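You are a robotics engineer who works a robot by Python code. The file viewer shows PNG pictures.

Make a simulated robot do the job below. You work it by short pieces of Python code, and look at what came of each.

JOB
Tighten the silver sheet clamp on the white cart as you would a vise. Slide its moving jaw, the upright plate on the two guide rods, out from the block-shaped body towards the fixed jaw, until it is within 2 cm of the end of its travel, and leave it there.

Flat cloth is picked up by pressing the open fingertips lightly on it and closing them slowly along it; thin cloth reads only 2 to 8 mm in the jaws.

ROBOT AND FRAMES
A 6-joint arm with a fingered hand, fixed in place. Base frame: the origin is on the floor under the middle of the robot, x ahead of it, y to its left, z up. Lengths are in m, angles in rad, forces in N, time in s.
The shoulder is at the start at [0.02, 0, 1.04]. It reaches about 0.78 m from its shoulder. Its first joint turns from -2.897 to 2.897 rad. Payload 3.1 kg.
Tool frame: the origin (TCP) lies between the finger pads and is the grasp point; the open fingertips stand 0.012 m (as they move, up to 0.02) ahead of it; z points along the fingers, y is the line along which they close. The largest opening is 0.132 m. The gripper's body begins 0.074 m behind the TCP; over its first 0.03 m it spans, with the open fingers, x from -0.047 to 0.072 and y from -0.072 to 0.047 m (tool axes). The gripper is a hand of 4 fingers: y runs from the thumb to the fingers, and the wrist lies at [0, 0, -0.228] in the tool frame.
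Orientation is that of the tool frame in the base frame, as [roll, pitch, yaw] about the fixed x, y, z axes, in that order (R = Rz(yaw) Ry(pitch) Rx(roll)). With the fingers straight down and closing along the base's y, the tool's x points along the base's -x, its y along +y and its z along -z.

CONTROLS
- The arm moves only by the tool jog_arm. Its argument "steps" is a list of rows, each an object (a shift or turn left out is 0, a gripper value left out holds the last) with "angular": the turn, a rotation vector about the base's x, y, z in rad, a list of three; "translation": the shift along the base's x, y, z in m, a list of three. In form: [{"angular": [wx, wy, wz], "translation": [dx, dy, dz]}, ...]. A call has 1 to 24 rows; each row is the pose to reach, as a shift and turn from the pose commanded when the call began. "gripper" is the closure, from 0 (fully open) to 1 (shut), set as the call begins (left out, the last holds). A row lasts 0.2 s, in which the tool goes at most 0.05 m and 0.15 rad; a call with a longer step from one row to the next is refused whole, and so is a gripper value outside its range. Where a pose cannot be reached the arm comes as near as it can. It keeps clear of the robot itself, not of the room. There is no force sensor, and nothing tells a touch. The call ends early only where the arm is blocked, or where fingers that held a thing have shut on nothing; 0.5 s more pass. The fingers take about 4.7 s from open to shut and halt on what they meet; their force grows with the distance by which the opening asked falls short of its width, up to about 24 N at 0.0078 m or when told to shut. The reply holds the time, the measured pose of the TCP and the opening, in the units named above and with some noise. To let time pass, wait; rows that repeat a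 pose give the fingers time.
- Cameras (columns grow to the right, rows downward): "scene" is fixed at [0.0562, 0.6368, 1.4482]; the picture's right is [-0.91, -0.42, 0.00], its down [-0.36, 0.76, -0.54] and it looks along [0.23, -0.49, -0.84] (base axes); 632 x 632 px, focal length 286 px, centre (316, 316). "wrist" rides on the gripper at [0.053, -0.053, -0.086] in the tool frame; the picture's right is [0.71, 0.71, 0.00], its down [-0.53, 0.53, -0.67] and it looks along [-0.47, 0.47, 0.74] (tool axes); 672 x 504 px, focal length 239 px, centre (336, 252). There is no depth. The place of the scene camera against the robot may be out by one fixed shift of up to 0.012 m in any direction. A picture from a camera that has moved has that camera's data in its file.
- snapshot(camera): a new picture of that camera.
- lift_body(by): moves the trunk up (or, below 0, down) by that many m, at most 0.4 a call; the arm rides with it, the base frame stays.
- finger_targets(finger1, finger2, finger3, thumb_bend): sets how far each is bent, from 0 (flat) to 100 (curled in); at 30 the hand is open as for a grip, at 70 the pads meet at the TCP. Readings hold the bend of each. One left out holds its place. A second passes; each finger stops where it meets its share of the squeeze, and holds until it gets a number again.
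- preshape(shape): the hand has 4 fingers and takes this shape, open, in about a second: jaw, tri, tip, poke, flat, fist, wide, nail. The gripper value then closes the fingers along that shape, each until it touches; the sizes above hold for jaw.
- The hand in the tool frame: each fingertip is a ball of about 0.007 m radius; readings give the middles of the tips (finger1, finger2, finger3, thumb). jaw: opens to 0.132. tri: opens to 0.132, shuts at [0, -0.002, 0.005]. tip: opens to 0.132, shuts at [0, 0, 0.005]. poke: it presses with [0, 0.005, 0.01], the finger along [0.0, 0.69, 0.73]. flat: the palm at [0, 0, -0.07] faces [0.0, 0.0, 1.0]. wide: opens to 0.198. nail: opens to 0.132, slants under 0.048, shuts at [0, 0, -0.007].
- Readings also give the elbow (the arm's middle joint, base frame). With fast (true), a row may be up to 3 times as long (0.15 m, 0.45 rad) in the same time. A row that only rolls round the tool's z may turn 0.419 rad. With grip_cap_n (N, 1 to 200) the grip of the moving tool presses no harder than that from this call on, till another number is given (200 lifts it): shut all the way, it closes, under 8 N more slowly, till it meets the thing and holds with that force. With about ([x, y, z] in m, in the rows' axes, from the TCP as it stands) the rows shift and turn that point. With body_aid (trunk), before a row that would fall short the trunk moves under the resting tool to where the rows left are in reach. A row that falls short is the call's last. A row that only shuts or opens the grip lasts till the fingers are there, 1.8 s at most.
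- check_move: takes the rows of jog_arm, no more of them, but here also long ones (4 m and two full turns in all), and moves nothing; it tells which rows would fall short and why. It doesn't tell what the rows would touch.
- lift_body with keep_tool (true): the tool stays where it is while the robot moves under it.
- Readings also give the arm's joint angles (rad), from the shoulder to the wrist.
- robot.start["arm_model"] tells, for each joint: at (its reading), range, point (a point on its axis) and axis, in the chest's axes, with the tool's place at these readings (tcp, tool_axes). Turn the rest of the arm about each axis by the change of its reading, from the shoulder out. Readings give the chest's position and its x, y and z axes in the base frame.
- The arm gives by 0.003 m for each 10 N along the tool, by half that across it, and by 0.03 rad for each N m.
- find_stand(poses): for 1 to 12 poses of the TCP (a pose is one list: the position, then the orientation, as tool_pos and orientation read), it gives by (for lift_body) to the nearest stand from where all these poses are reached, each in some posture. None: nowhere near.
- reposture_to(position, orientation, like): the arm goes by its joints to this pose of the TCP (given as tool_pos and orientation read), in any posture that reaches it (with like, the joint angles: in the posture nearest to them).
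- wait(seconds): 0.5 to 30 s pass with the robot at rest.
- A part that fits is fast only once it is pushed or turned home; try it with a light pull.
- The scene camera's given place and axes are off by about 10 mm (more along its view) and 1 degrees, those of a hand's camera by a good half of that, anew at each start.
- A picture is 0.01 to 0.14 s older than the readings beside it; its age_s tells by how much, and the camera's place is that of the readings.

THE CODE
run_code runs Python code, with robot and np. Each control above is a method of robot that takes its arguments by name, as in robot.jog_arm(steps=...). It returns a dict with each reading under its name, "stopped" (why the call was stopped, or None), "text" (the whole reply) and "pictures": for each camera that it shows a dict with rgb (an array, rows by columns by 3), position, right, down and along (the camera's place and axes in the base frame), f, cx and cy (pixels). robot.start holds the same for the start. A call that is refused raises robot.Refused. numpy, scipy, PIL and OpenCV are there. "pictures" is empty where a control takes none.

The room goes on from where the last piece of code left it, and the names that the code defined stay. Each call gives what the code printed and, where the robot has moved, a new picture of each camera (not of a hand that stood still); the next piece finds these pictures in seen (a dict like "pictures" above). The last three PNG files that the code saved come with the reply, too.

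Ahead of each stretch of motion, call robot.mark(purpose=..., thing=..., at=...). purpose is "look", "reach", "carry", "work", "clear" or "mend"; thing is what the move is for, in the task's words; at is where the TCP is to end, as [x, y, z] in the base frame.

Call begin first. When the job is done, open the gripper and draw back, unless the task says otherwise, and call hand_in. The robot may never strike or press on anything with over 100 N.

Request:
begin()

```text
The code runs in /workdir/runs/start0.
time: 0.0
tool_pos: [0.3232, 0.2209, 1.0111]
orientation: [-3.139, -0.001, -3.14]
opening: 0.1319
shape: jaw
bend: [30.0, 30.0, 30.0, 30.0]
fingertips: [[0.0723, -0.0001, 0.0049], [-0.0001, 0.0723, 0.0053], [-0.0722, 0.0, 0.0052], [0.0005, -0.0722, 0.0051]]
joint angles: [-0.627, 0.274, 0.0, 1.627, 0.0, 1.241, -0.944]
elbow: [0.1068, 0.0642, 1.2942]
trunk travel left (down, up): [-0.164, 0.222]
chest position: [0.0012, 0.0012, 1.0393]
chest axes: [[1.0, 0.0, -0.0008], [0.0, 1.0, -0.0013], [0.0008, 0.0013, 1.0]]
at 0 s; pictures: scene, wrist
```

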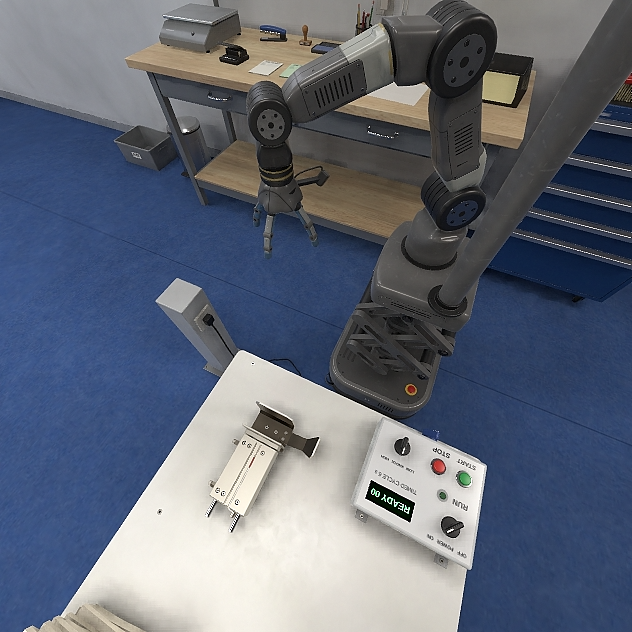

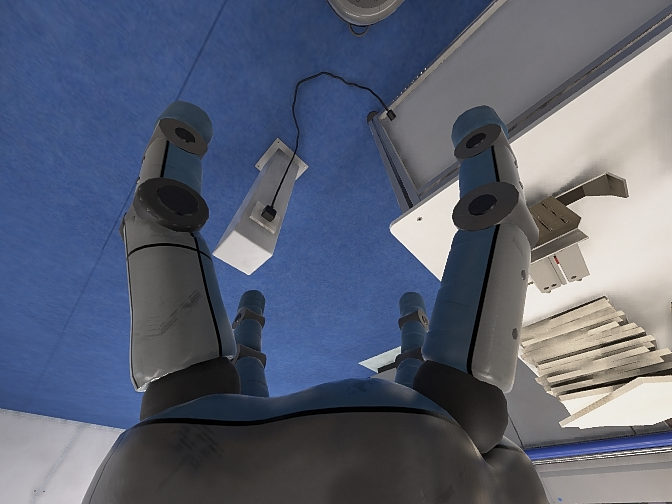

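```python
from PIL import Image
import cv2
S=robot.start
print({k:v for k,v in S.items() if k not in('pictures','text')})
for k,p in S['pictures'].items():
    print(k,{a:b for a,b in p.items() if a!='rgb'})
def crop(p,box,s,name):
    im=Image.fromarray(p['rgb']).crop(box)
    im=im.resize((im.width*s,im.height*s),Image.LANCZOS); im.save(name)
crop(S['pictures']['scene'],(190,385,340,545),7,'a.png')
crop(S['pictures']['wrist'],(500,150,650,310),7,'b.png')
```

```text
{'stopped': None, 'time': 0.0, 'tool_pos': [0.3232, 0.2209, 1.0111], 'orientation': [-3.139, -0.001, -3.14], 'opening': 0.1319, 'shape': 'jaw', 'bend': [30.0, 30.0, 30.0, 30.0], 'fingertips': [[0.0723, -0.0001, 0.0049], [-0.0001, 0.0723, 0.0053], [-0.0722, 0.0, 0.0052], [0.0005, -0.0722, 0.0051]], 'joint angles': [-0.627, 0.274, 0.0, 1.627, 0.0, 1.241, -0.944], 'elbow': [0.1068, 0.0642, 1.2942], 'trunk travel left (down, up)': [-0.164, 0.222], 'chest position': [0.0012, 0.0012, 1.0393], 'chest axes': [[1.0, 0.0, -0.0008], [0.0, 1.0, -0.0013], [0.0008, 0.0013, 1.0]], 'arm_model': {'at': [-0.62657, 0.27454, 0.0, 1.62665, 0.00017, 1.24041, -0.94422], 'range': [[-2.86234, 2.86234], [-1.46608, 2.05949], [0.0, 0.0], [0.03491, 2.56563], [-2.86234, 2.86234], [-2.00713, 2.00713], [-3.00197, 3.00197]], 'point': [[0.0193, -0.0011, -0.1504], [0.0192, -0.0013, 0.0007], [0.0372, 0.0117, 0.0801], [0.1055, 0.061, 0.2562], [0.1806, 0.1153, 0.26], [0.3215, 0.2174, 0.2007], [0.3215, 0.2175, 0.1307]], 'axis': [[0.0008, 0.0013, -1.0], [-0.5864, 0.81, 0.0006], [0.0, 0.0, 0.0], [-0.5864, 0.81, 0.0006], [0.7665, 0.5551, -0.323], [-0.5863, 0.8101, 0.0007], [0.0008, 0.0015, -1.0]], 'slides': [False, False, False, False, False, False, False], 'tcp': [0.3216, 0.2177, -0.0272], 'tool_axes': [[-1.0, 0.0, -0.0008], [0.0, 1.0, 0.0015], [0.0008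, 0.0015, -1.0]]}}
scene {'position': array([0.0562, 0.6368, 1.4482]), 'right': array([-0.9065, -0.4222,  0.    ]), 'down': array([-0.3562,  0.7649, -0.5368]), 'along': array([ 0.2266, -0.4866, -0.8437]), 'f': 286.0, 'cx': 316.0, 'cy': 316.0, 'age_s': 0.069}
wrist {'position': array([0.2698, 0.1675, 1.096 ]), 'right': array([-7.066e-01,  7.076e-01, -3.000e-04]), 'down': array([0.5276, 0.5271, 0.6663]), 'along': array([ 0.4716,  0.4706, -0.7457]), 'f': 238.8, 'cx': 336.0, 'cy': 252.0, 'age_s': 0.052}
at 0 s; pictures: a.png, b.png
```

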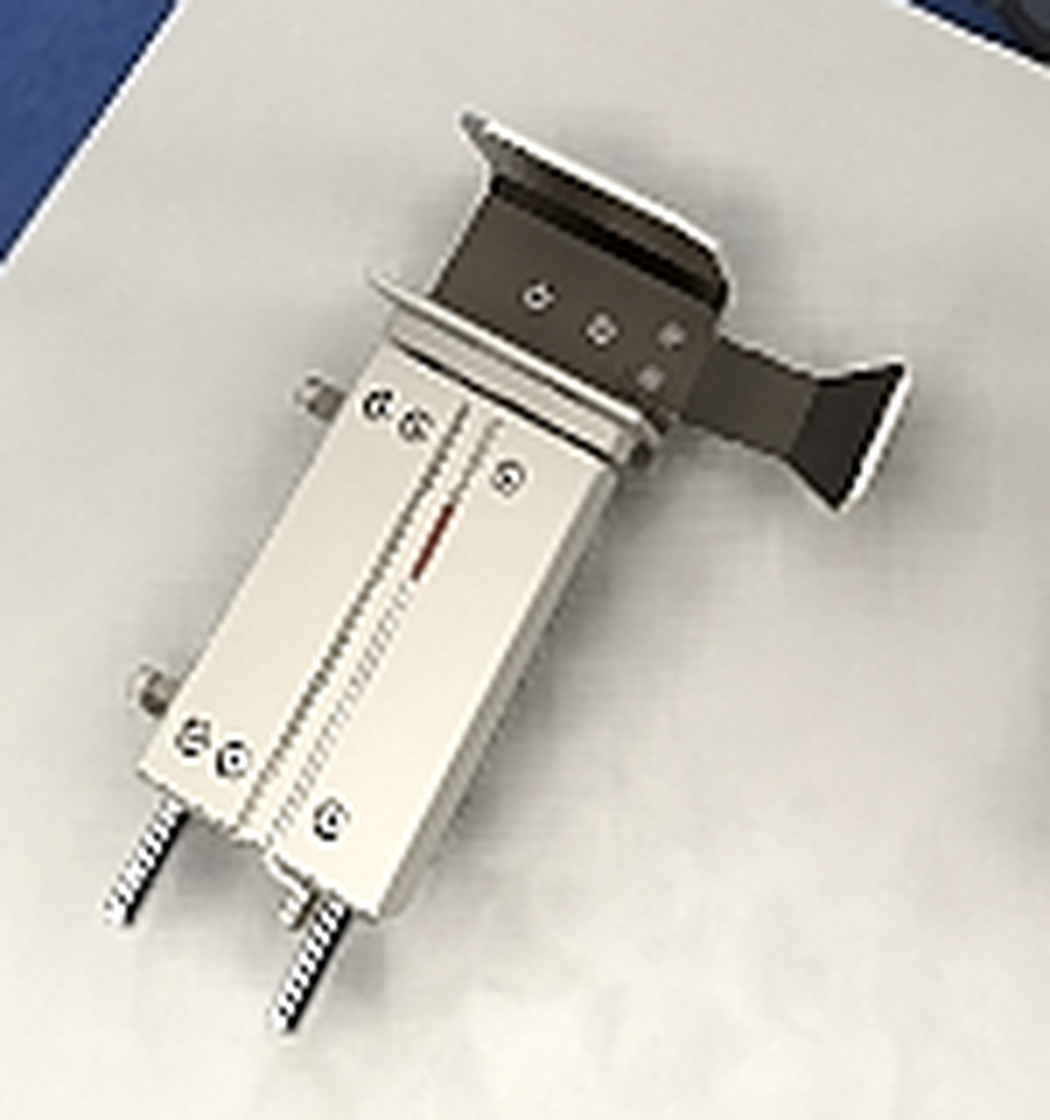

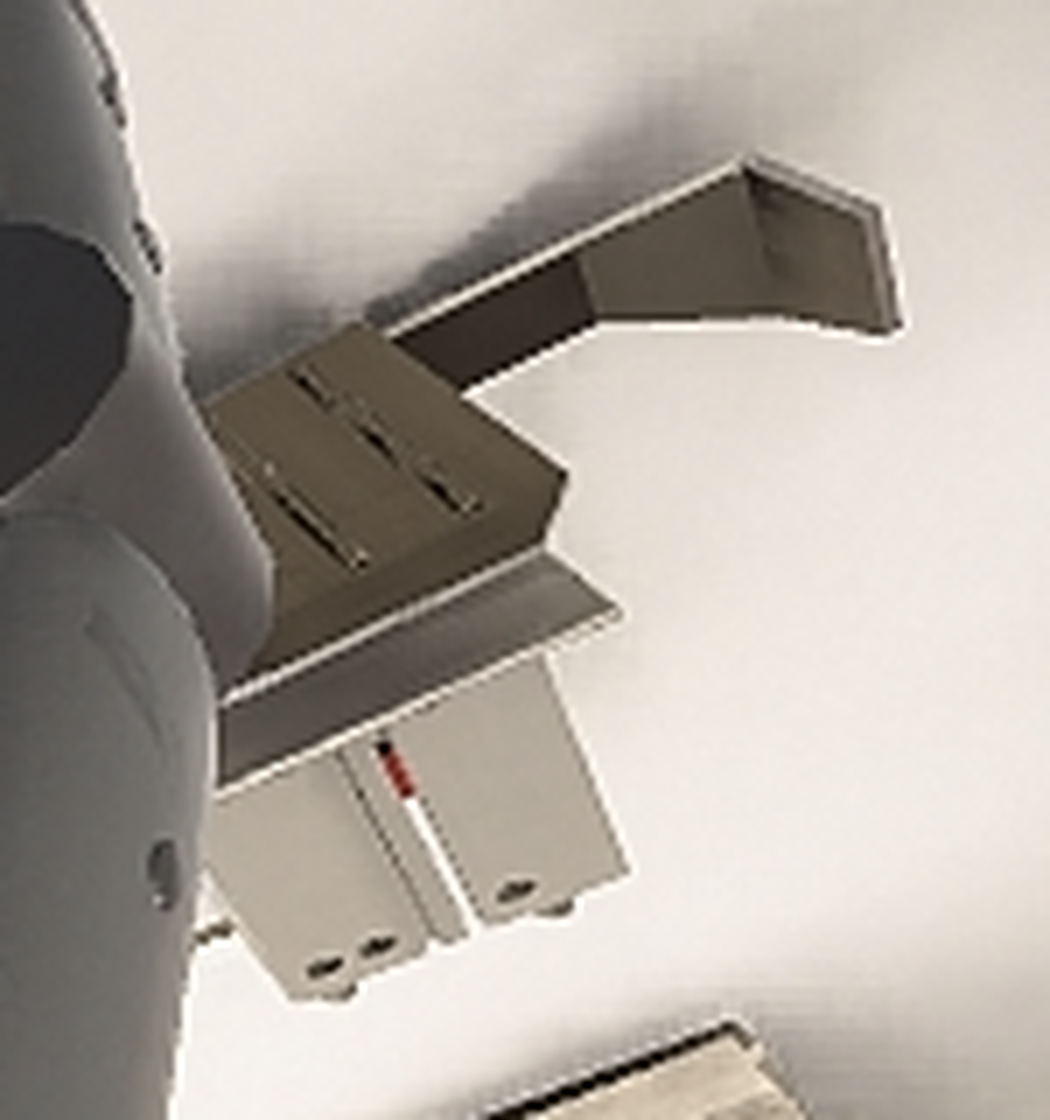

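```python
def ray(p,uv):
    d=np.array(p['along'])+np.array(p['right'])*(uv[0]-p['cx'])/p['f']+np.array(p['down'])*(uv[1]-p['cy'])/p['f']
    return np.array(p['position']),d/np.linalg.norm(d)
def tri(*obs):
    A=np.zeros((3,3));b=np.zeros(3);R=[]
    for p,uv in obs:
        o,d=ray(p,uv);M=np.eye(3)-np.outer(d,d);A+=M;b+=M@o;R.append((o,M))
    x=np.linalg.solve(A,b)
    return x,[float(np.linalg.norm(M@(x-o))) for o,M in R]
def onz(p,uv,z):
    o,d=ray(p,uv);return o+d*(z-o[2])/d[2]
def proj(p,X):
    v=np.array(X)-p['position'];z=v@p['along']
    return np.array([p['cx']+p['f']*(v@p['right'])/z,p['cy']+p['f']*(v@p['down'])/z])
np.set_printoptions(precision=4,suppress=True)
s0=S['pictures']['scene'];w0=S['pictures']['wrist']
sc=lambda u,v:(190+u/7,385+v/7)
wc=lambda u,v:(500+u/7,150+v/7)
pairs={'stop1':(sc(905,368),wc(880,205)),'stop2':(sc(845,510),wc(900,325)),'mvR':(sc(660,432),wc(622,610)),
'red1':(sc(450,505),wc(388,755)),'red2':(sc(415,580),wc(408,795)),'scr1':(sc(330,820),wc(517,890)),'scr2':(sc(232,760),wc(378,945)),'scr3':(sc(193,738),wc(325,966)),
'bc1':(sc(378,918),wc(630,872)),'bc2':(sc(140,770),wc(290,998)),'fixR':(sc(715,243),wc(547,540)),'cart':((240,350),(390,227)),'cartscrew':((252,363),(419,218))}
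for k,(a,b) in pairs.items(): print(k,*tri((s0,a),(w0,b)))
ims=[robot.snapshot(camera='scene')['pictures']['scene']['rgb'].astype(float) for i in range(6)]
m=dict(s0);m['rgb']=np.mean(ims,0).astype(np.uint8)
crop(m,(230,392,330,472),12,'a.png')
```

```text
stop1 [0.0964 0.5361 0.7964] [0.0009477048786466877, 0.0009477048786466561]
stop2 [0.0954 0.5779 0.7917] [0.00022751420274738578, 0.00022751420274740323]
mvR [0.1559 0.586  0.8169] [0.0046741803939210685, 0.004674180393921075]
red1 [0.2017 0.6266 0.8   ] [0.0014210213666802879, 0.0014210213666802753]
red2 [0.2013 0.6477 0.7986] [0.0018163456851394266, 0.0018163456851394621]
scr1 [0.1909 0.7067 0.7994] [0.0015991599944946086, 0.0015991599944947192]
scr2 [0.2229 0.7063 0.7992] [0.0014138313228986919, 0.0014138313228986695]
scr3 [0.2357 0.7065 0.799 ] [0.0013332191250146252, 0.001333219125014558]
bc1 [0.1678 0.72   0.7988] [0.002176205966997864, 0.0021762059669978807]
bc2 [0.2459 0.7194 0.7964] [0.002008045201838544, 0.002008045201838576]
fixR [0.1657 0.5351 0.8293] [0.006650871673266261, 0.006650871673266198]
cart [0.3832 0.4168 0.7441] [0.0025988459499593913, 0.0025988459499592695]
cartscrew [0.3343 0.4357 0.7454] [0.0015678893989882225, 0.0015678893989882104]
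at 0 s; pictures: a.png
```

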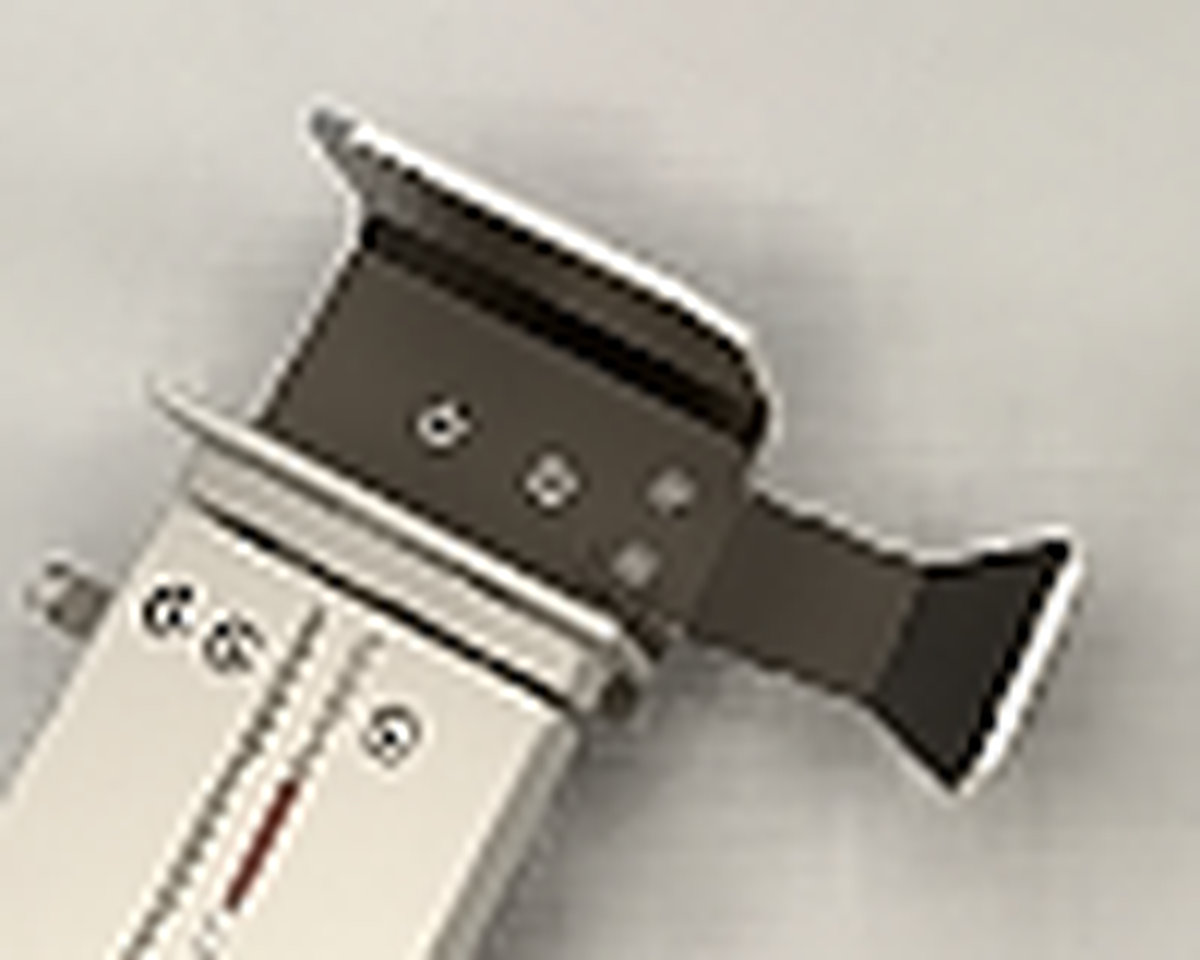

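```python
s2=lambda u,v:(230+u/12,392+v/12)
for k,(a,b) in {'mvR':(s2(618,632),wc(622,610)),'fixR':(s2(745,335),wc(547,540)),'fixR2':(s2(775,400),wc(568,475)),'fixRbot':(s2(765,440),wc(355,322))}.items(): print(k,*tri((s0,a),(w0,b)))
for z in (0.82,0.83,0.835):
    print(z,'mv',onz(s0,s2(155,390),z),onz(s0,s2(618,632),z),'w',onz(w0,wc(622,610),z),onz(w0,wc(220,795),z))
    print(z,'fx',onz(s0,s2(320,105),z),onz(s0,s2(745,335),z),'w',onz(w0,wc(547,543),z),onz(w0,wc(220,700),z))
for n,uv in dict(bodyFL=s2(185,500),bodyFR=s2(572,728),blkL=s2(205,445),blkR=s2(590,665),blkR2=s2(565,700)).items(): print(n,onz(s0,uv,0.799))
for n,uv in dict(r1a=sc(180,800),r1b=sc(118,920),r2a=sc(338,900),r2b=sc(283,1028)).items(): print(n,onz(s0,uv,0.78))
def rect(p,z,name,x0=0.07,x1=0.30,y0=0.49,y1=0.80,s=4000):
    xs=np.arange(x0,x1,1/s);ys=np.arange(y1,y0,-1/s)
    X,Y=np.meshgrid(xs,ys);V=np.stack([X,Y,np.full_like(X,z)],-1)-p['position']
    d=V@p['along'];U=p['cx']+p['f']*(V@p['right'])/d-.5;W=p['cy']+p['f']*(V@p['down'])/d-.5
    im=cv2.remap(p['rgb'],U.astype('f4'),W.astype('f4'),cv2.INTER_CUBIC)
    Image.fromarray(im).save(name)
rect(m,0.799,'a.png')
```

```text
mvR [0.1596 0.5842 0.819 ] [0.0015714194780266206, 0.0015714194780266438]
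fixR [0.1657 0.5355 0.829 ] [0.006619710771843843, 0.006619710771843821]
fixR2 [0.1559 0.5401 0.815 ] [0.004371580710950034, 0.004371580710950032]
fixRbot [0.1603 0.5373 0.7561] [0.0013373937905681833, 0.001337393790568016]
0.82 mv [0.25   0.5837 0.82  ] [0.1579 0.5838 0.82  ] w [0.1614 0.5836 0.82  ] [0.2384 0.5833 0.82  ]
0.82 fx [0.2498 0.5288 0.82  ] [0.1608 0.532  0.82  ] w [0.1685 0.552  0.82  ] [0.229  0.5514 0.82  ]
0.83 mv [0.2469 0.5845 0.83  ] [0.1563 0.5846 0.83  ] w [0.1653 0.5685 0.83  ] [0.2396 0.5683 0.83  ]
0.83 fx [0.2468 0.5305 0.83  ] [0.1591 0.5336 0.83  ] w [0.1722 0.5381 0.83  ] [0.2305 0.5375 0.83  ]
0.835 mv [0.2454 0.585  0.835 ] [0.1555 0.5851 0.835 ] w [0.1672 0.5609 0.835 ] [0.2401 0.5607 0.835 ]
0.835 fx [0.2452 0.5314 0.835 ] [0.1583 0.5345 0.835 ] w [0.174  0.5311 0.835 ] [0.2312 0.5305 0.835 ]
bodyFL [0.2415 0.5955 0.799 ]
bodyFR [0.1612 0.5987 0.799 ]
blkL [0.2432 0.5861 0.799 ]
blkR [0.1632 0.5887 0.799 ]
blkR2 [0.1644 0.5954 0.799 ]
r1a [0.2341 0.7221 0.78  ]
r1b [0.2331 0.7521 0.78  ]
r2a [0.181  0.7229 0.78  ]
r2b [0.1787 0.7529 0.78  ]
at 0 s; pictures: a.png
```

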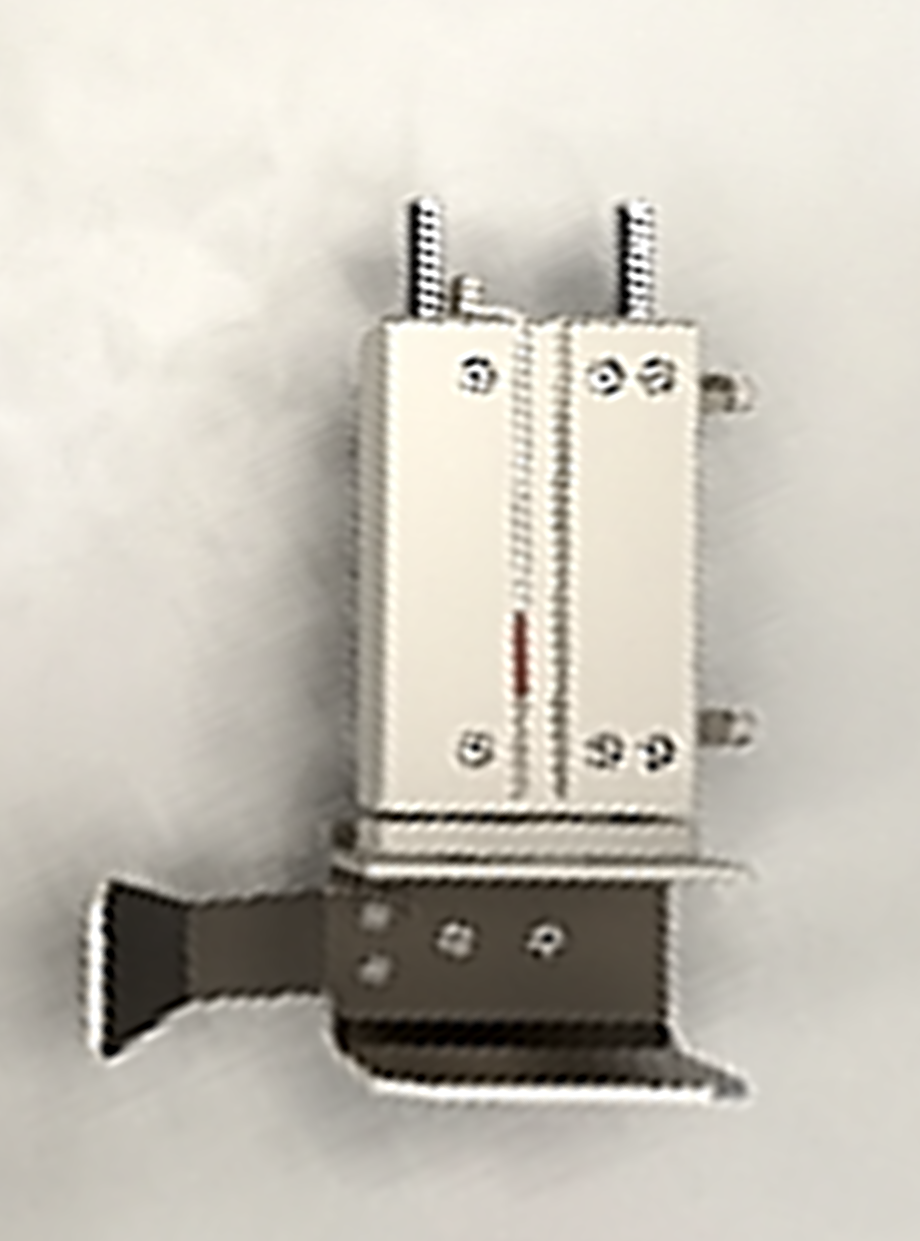

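```python
from scipy.spatial.transform import Rotation as Rot
R0=Rot.from_euler('xyz',S['orientation']);P0=np.array(S['tool_pos'])
Rdown=Rot.from_matrix(np.diag([-1.,1,-1]))
def ori(tilt,yaw,az=1.27):
    ax=np.array([np.sin(az),-np.cos(az),0])
    return Rot.from_rotvec(ax*np.radians(tilt))*Rot.from_rotvec([0,0,np.radians(yaw)])*Rdown
for tilt in (0,20,25,28,32):
  for yaw in (135,150,180):
    R=ori(tilt,yaw)
    r=robot.find_stand(poses=[[0.2,0.605,0.815,*R.as_euler('xyz')],[0.2,0.605,0.86,*R.as_euler('xyz')],[0.2,0.55,0.815,*R.as_euler('xyz')]])
    print(tilt,yaw,R.apply([0,0,1]),R.apply([0,.69,.73]),r['text'][:150])
crop(s0,(235,150,345,270),9,'a.png')
crop(w0,(120,80,540,400),3,'b.png')
```

```text
0 135 [ 0.  0. -1.] [-0.4879 -0.4879 -0.73  ] by: None
0 150 [ 0.  0. -1.] [-0.345  -0.5976 -0.73  ] by: None
0 180 [ 0.  0. -1.] [-0.   -0.69 -0.73] by: None
20 135 [ 0.1013  0.3267 -0.9397] [-0.403  -0.2143 -0.8948] by: None
20 150 [ 0.1013  0.3267 -0.9397] [-0.259  -0.3203 -0.9161] by: None
20 180 [ 0.1013  0.3267 -0.9397] [ 0.0857 -0.4136 -0.9114] by: None
25 135 [ 0.1252  0.4036 -0.9063] [-0.3795 -0.1386 -0.9196] by: None
25 150 [ 0.1252  0.4036 -0.9063] [-0.2349 -0.2427 -0.946 ] by: None
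25 180 [ 0.1252  0.4036 -0.9063] [ 0.1097 -0.3364 -0.9401] by: None
28 135 [ 0.1391  0.4484 -0.8829] [-0.3652 -0.0923 -0.9312] by: None
28 150 [ 0.1391  0.4484 -0.8829] [-0.2201 -0.195  -0.9605] by: None
28 180 [ 0.1391  0.4484 -0.8829] [ 0.1244 -0.289  -0.9539] by: None
32 135 [ 0.157   0.5061 -0.848 ] [-0.3458 -0.0298 -0.9426] by: 0.0
32 150 [ 0.157   0.5061 -0.848 ] [-0.2001 -0.1304 -0.9757] by: 0.0
32 180 [ 0.157   0.5061 -0.848 ] [ 0.1443 -0.2249 -0.9683] by: 0.0
at 0 s; pictures: scene, wrist, a.png, b.png
```

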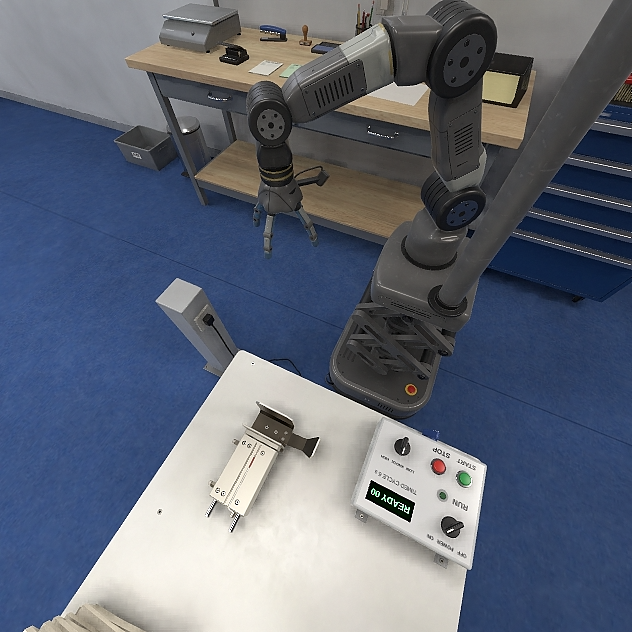

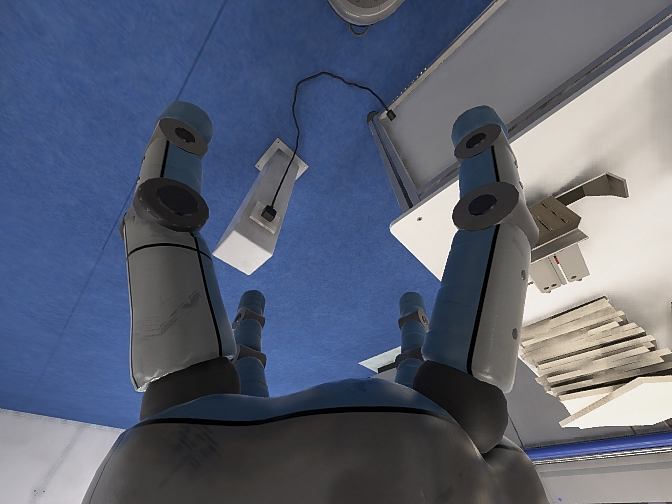

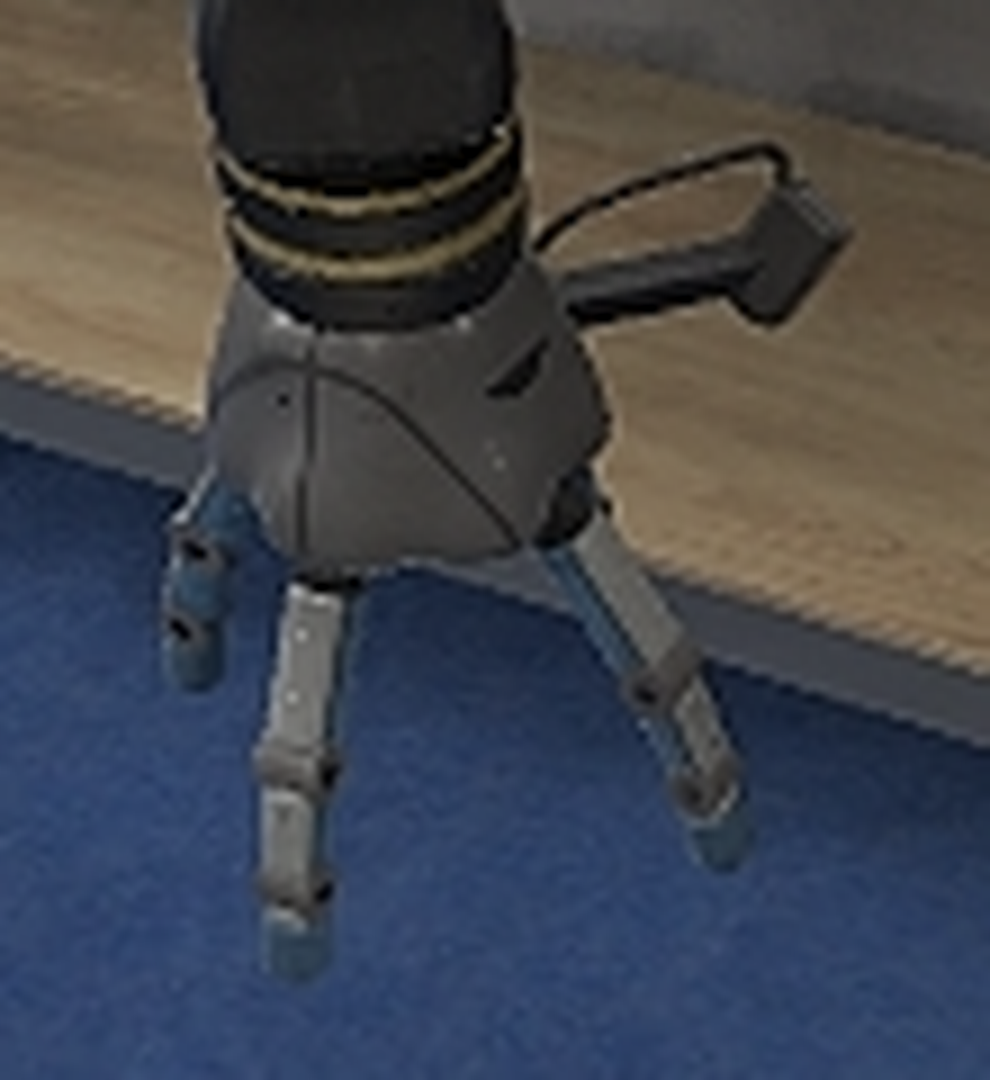

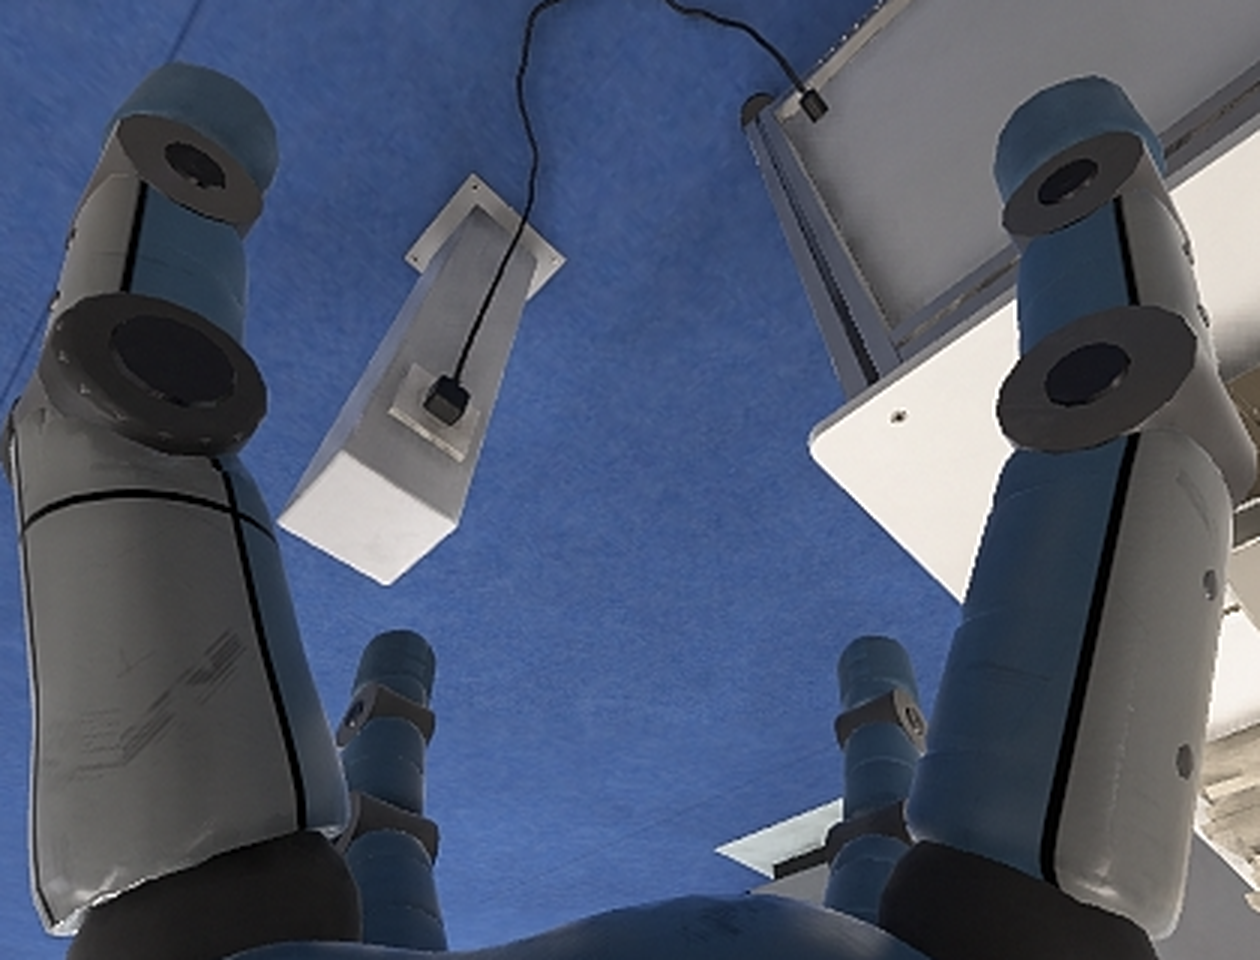

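```python
def totool(p,P,R):
    q=dict(p);q['position']=R.inv().apply(p['position']-P)
    for k in('right','down','along'):q[k]=R.inv().apply(p[k])
    return q
wt=totool(w0,P0,R0);print({k:v for k,v in wt.items() if k!='rgb'})
for t in S['fingertips']: print(t,proj(wt,t),(proj(wt,t)-[120,80])*3,(proj(s0,P0+R0.apply(t))-[235,150])*9)
def onplane(p,uv,ax,val):
    o,d=ray(p,uv);return o+d*(val-o[ax])/d[ax]
b=lambda u,v:(120+u/3,80+v/3)
print('f1 pip',onplane(wt,b(1088,375),1,-0.009),'dip',onplane(wt,b(1068,180),1,-0.008))
print('th pip',onplane(wt,b(172,358),0,0.0105),'dip',onplane(wt,b(195,163),0,0.008))
for tilt in (26,28,29,30,31):
  for yaw in (160,180):
    R=ori(tilt,yaw)
    r=robot.find_stand(poses=[[0.19,0.60,0.815,*R.as_euler('xyz')],[0.19,0.60,0.85,*R.as_euler('xyz')]])
    print(tilt,yaw,R.apply([0,.69,.73]),r['text'][:150])
```

```text
{'position': array([ 0.0536, -0.0535, -0.0847]), 'right': array([ 0.7055,  0.7087, -0.0008]), 'down': array([-0.5278,  0.5245, -0.6682]), 'along': array([-0.4731,  0.4718,  0.744 ]), 'f': 238.8, 'cx': 336.0, 'cy': 252.0, 'age_s': 0.052}
[0.0723, -0.0001, 0.0049] [482.7296 131.9561] [1088.1888  155.8684] [725.6667 868.9697]
[-0.0001, 0.0723, 0.0053] [416.6548 305.8073] [889.9645 677.4218] [313.8832 978.6642]
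[-0.0722, 0.0, 0.0052] [255.9109 306.1418] [407.7327 678.4254] [208.4944 699.4123]
[0.0005, -0.0722, 0.0051] [190.2169 131.9361] [210.6508 155.8084] [592.405  607.4769]
f1 pip [ 0.0571 -0.009  -0.0362] dip [ 0.0669 -0.008  -0.0097]
th pip [ 0.0105 -0.0595 -0.0382] dip [ 0.008  -0.0698 -0.0105]
26 160 [-0.1205 -0.2761 -0.9582] by: None
26 180 [ 0.1146 -0.3207 -0.945 ] by: None
28 160 [-0.1106 -0.244  -0.9681] by: None
28 180 [ 0.1244 -0.289  -0.9539] by: 0.0
29 160 [-0.1055 -0.2278 -0.9726] by: None
29 180 [ 0.1293 -0.2731 -0.958 ] by: 0.0
30 160 [-0.1005 -0.2116 -0.9768] by: 0.0
30 180 [ 0.1343 -0.2571 -0.9617] by: 0.0
31 160 [-0.0954 -0.1953 -0.9807] by: 0.0
31 180 [ 0.1393 -0.241  -0.9652] by: 0.0
at 0 s; pictures: scene, wrist
```

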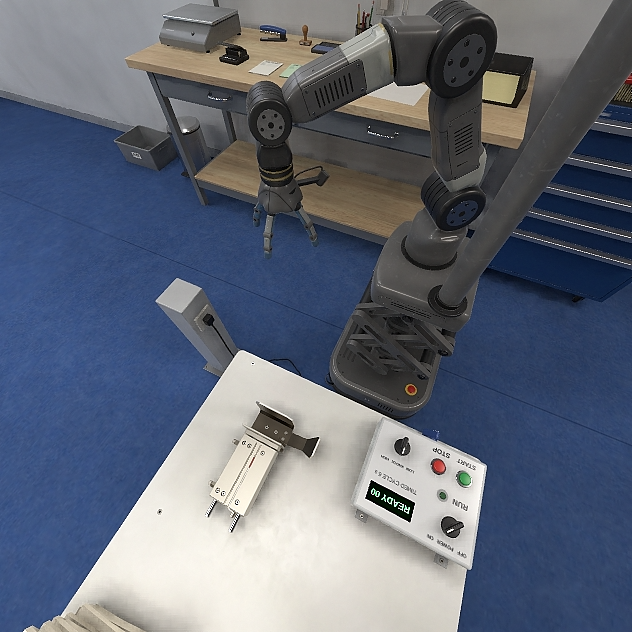

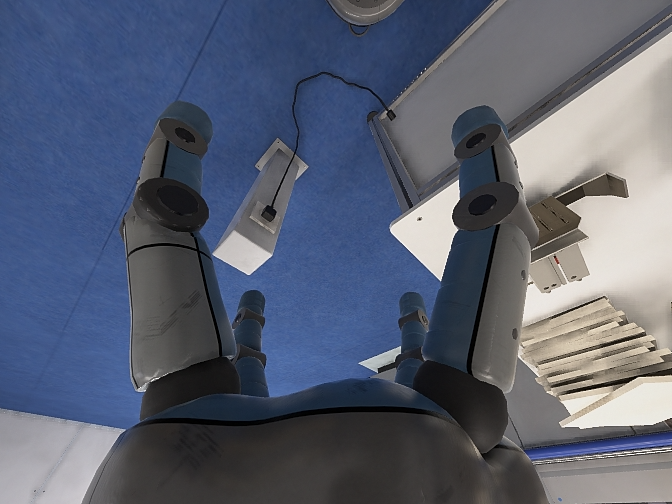

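```python
robot.mark(purpose='reach',thing='moving jaw of the sheet clamp',at=[0.205,0.573,0.812])
r=robot.finger_targets(finger2=58)
print(r['text'])
tip=np.array(r['fingertips'][1])
for tilt in (20,22,24,26):
    R=ori(tilt,0,np.pi/2)
    ps=[np.array([0.205,0.606,z])-R.apply(tip) for z in (0.81,0.88)]
    print(tilt,ps,robot.find_stand(poses=[[*p,*R.as_euler('xyz')] for p in ps])['text'])
    print([ps[0]+R.apply(t) for t in r['fingertips']])
```

```text
time: 2.0
tool_pos: [0.3226, 0.2187, 1.0115]
orientation: [-3.139, -0.002, -3.14]
opening: 0.0875
shape: fingers
bend: [30.0, 57.0, 30.0, 31.0]
fingertips: [[0.0723, -0.0001, 0.0049], [0.0, 0.0285, 0.0057], [-0.0722, 0.0, 0.0052], [0.0005, -0.0722, 0.0051]]
joint angles: [-0.625, 0.271, 0.0, 1.628, 0.0, 1.244, -0.946]
elbow: [0.1089, 0.061, 1.2932]
trunk travel left (down, up): [-0.164, 0.222]
chest position: [0.0012, 0.0012, 1.0393]
chest axes: [[1.0, 0.0, -0.0008], [0.0, 1.0, -0.0013], [0.0008, 0.0013, 1.0]]
20 [array([0.205 , 0.5773, 0.8056]), array([0.205 , 0.5773, 0.8756])] by: None
[array([0.1327, 0.5789, 0.801 ]), array([0.205, 0.606, 0.81 ]), array([0.2772, 0.579 , 0.8007]), array([0.2045, 0.5112, 0.7761])]
22 [array([0.205 , 0.5774, 0.8046]), array([0.205 , 0.5774, 0.8746])] by: None
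[array([0.1327, 0.5792, 0.8   ]), array([0.205, 0.606, 0.81 ]), array([0.2772, 0.5794, 0.7998]), array([0.2045, 0.5124, 0.7728])]
24 [array([0.205 , 0.5776, 0.8036]), array([0.205 , 0.5776, 0.8736])] by: 0.0
[array([0.1327, 0.5795, 0.7991]), array([0.205, 0.606, 0.81 ]), array([0.2772, 0.5798, 0.7989]), array([0.2045, 0.5138, 0.7696])]
26 [array([0.205 , 0.5779, 0.8026]), array([0.205 , 0.5779, 0.8726])] by: 0.0
[array([0.1327, 0.5799, 0.7982]), array([0.205, 0.606, 0.81 ]), array([0.2772, 0.5802, 0.798 ]), array([0.2045, 0.5152, 0.7664])]
at 2 s; pictures: scene, wrist
```

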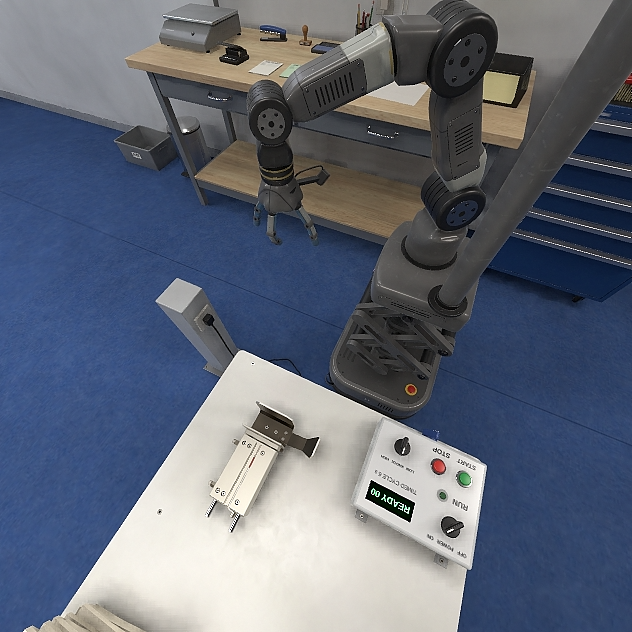

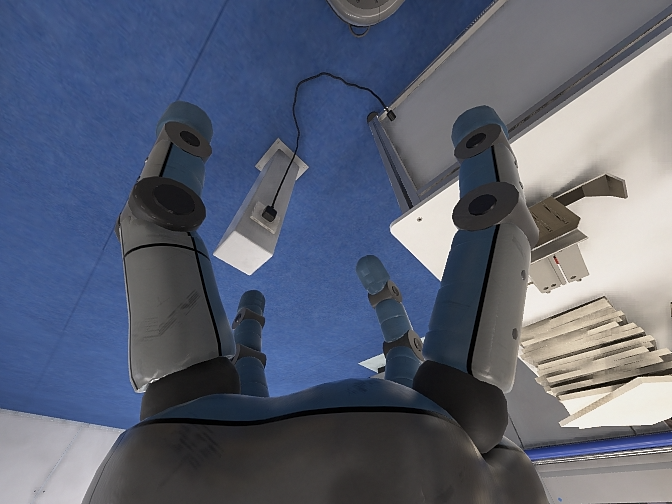

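```python
def pose(r): return np.array(r['tool_pos']),Rot.from_euler('xyz',r['orientation'])
def rows_to(P,R,P1,R1,n,ease=True):
    w=(R1*R.inv()).as_rotvec();out=[]
    for i in range(1,n+1):
        t=i/n;s=(1-np.cos(np.pi*t))/2 if ease else t
        out.append({'translation':((P1-P)*s).tolist(),'angular':(w*s).tolist()})
    return out
Rw=ori(25,0,np.pi/2)
P,R=pose(r)
Ph=np.array([0.205,0.601,0.90])-Rw.apply(tip)
st=rows_to(P,R,Ph,Rw,14)
c=robot.check_move(steps=st);print(c['text'])
```

```text
every row is in reach
fingertips at the last pose, as now bent (base frame): [[0.133, 0.576, 0.889], [0.205, 0.601, 0.9], [0.277, 0.575, 0.889], [0.205, 0.509, 0.858]]
at 2 s; pictures: scene, wrist
```

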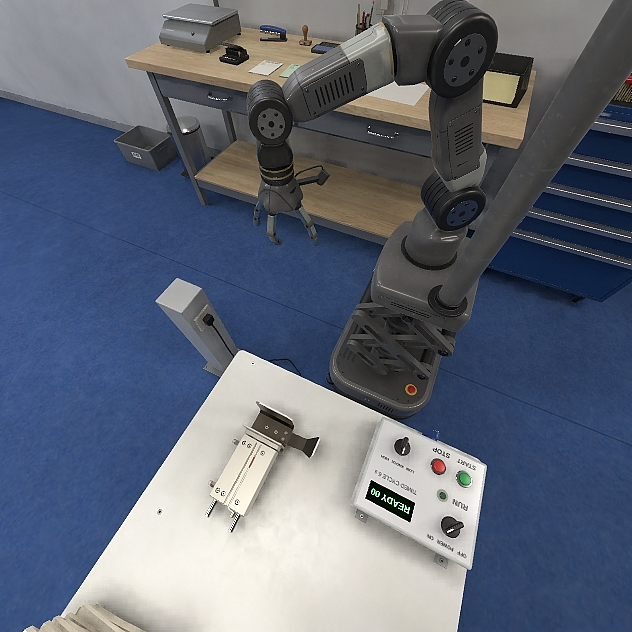

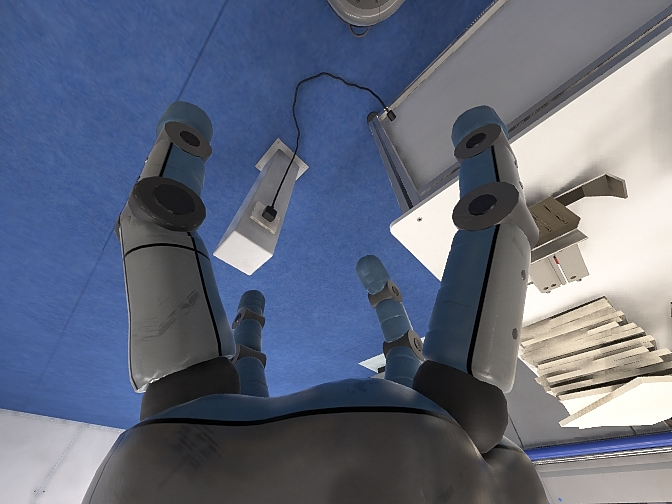

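```python
w0b=seen['wrist'];r0b=r
r=robot.jog_arm(steps=st);print(r['text']);r1=r
w1=robot.snapshot(camera='wrist')['pictures']['wrist'];s1=robot.snapshot(camera='scene')['pictures']['scene']
crop(w1,(160,0,500,330),4,'a.png')
crop(s1,(170,340,350,545),6,'b.png')
print({k:v for k,v in w1.items() if k!='rgb'})
```

```text
time: 5.2
tool_pos: [0.2046, 0.5727, 0.8942]
orientation: [2.708, 0.003, 3.137]
opening: 0.0876
shape: fingers
bend: [30.0, 57.0, 30.0, 31.0]
fingertips: [[0.0723, -0.0001, 0.0049], [0.0, 0.0285, 0.0057], [-0.0722, 0.0, 0.0052], [0.0005, -0.0722, 0.0051]]
joint angles: [-1.203, 0.962, 0.0, 0.984, 0.209, 0.796, -0.48]
elbow: [0.1079, 0.2262, 1.1712]
joints allow a turn about the tool's z of: [3.491, -2.443]
trunk travel left (down, up): [-0.164, 0.222]
chest position: [0.0008, 0.0022, 1.0389]
chest axes: [[1.0, 0.0, -0.0006], [0.0, 1.0, -0.0022], [0.0006, 0.0022, 1.0]]
{'position': array([0.1502, 0.4887, 0.9485]), 'right': array([-0.7046,  0.6448,  0.2964]), 'down': array([0.5269, 0.1954, 0.8272]), 'along': array([ 0.4754,  0.739 , -0.4773]), 'f': 238.8, 'cx': 336.0, 'cy': 252.0, 'age_s': 0.043}
at 5 s; pictures: scene, wrist, a.png, b.png
```

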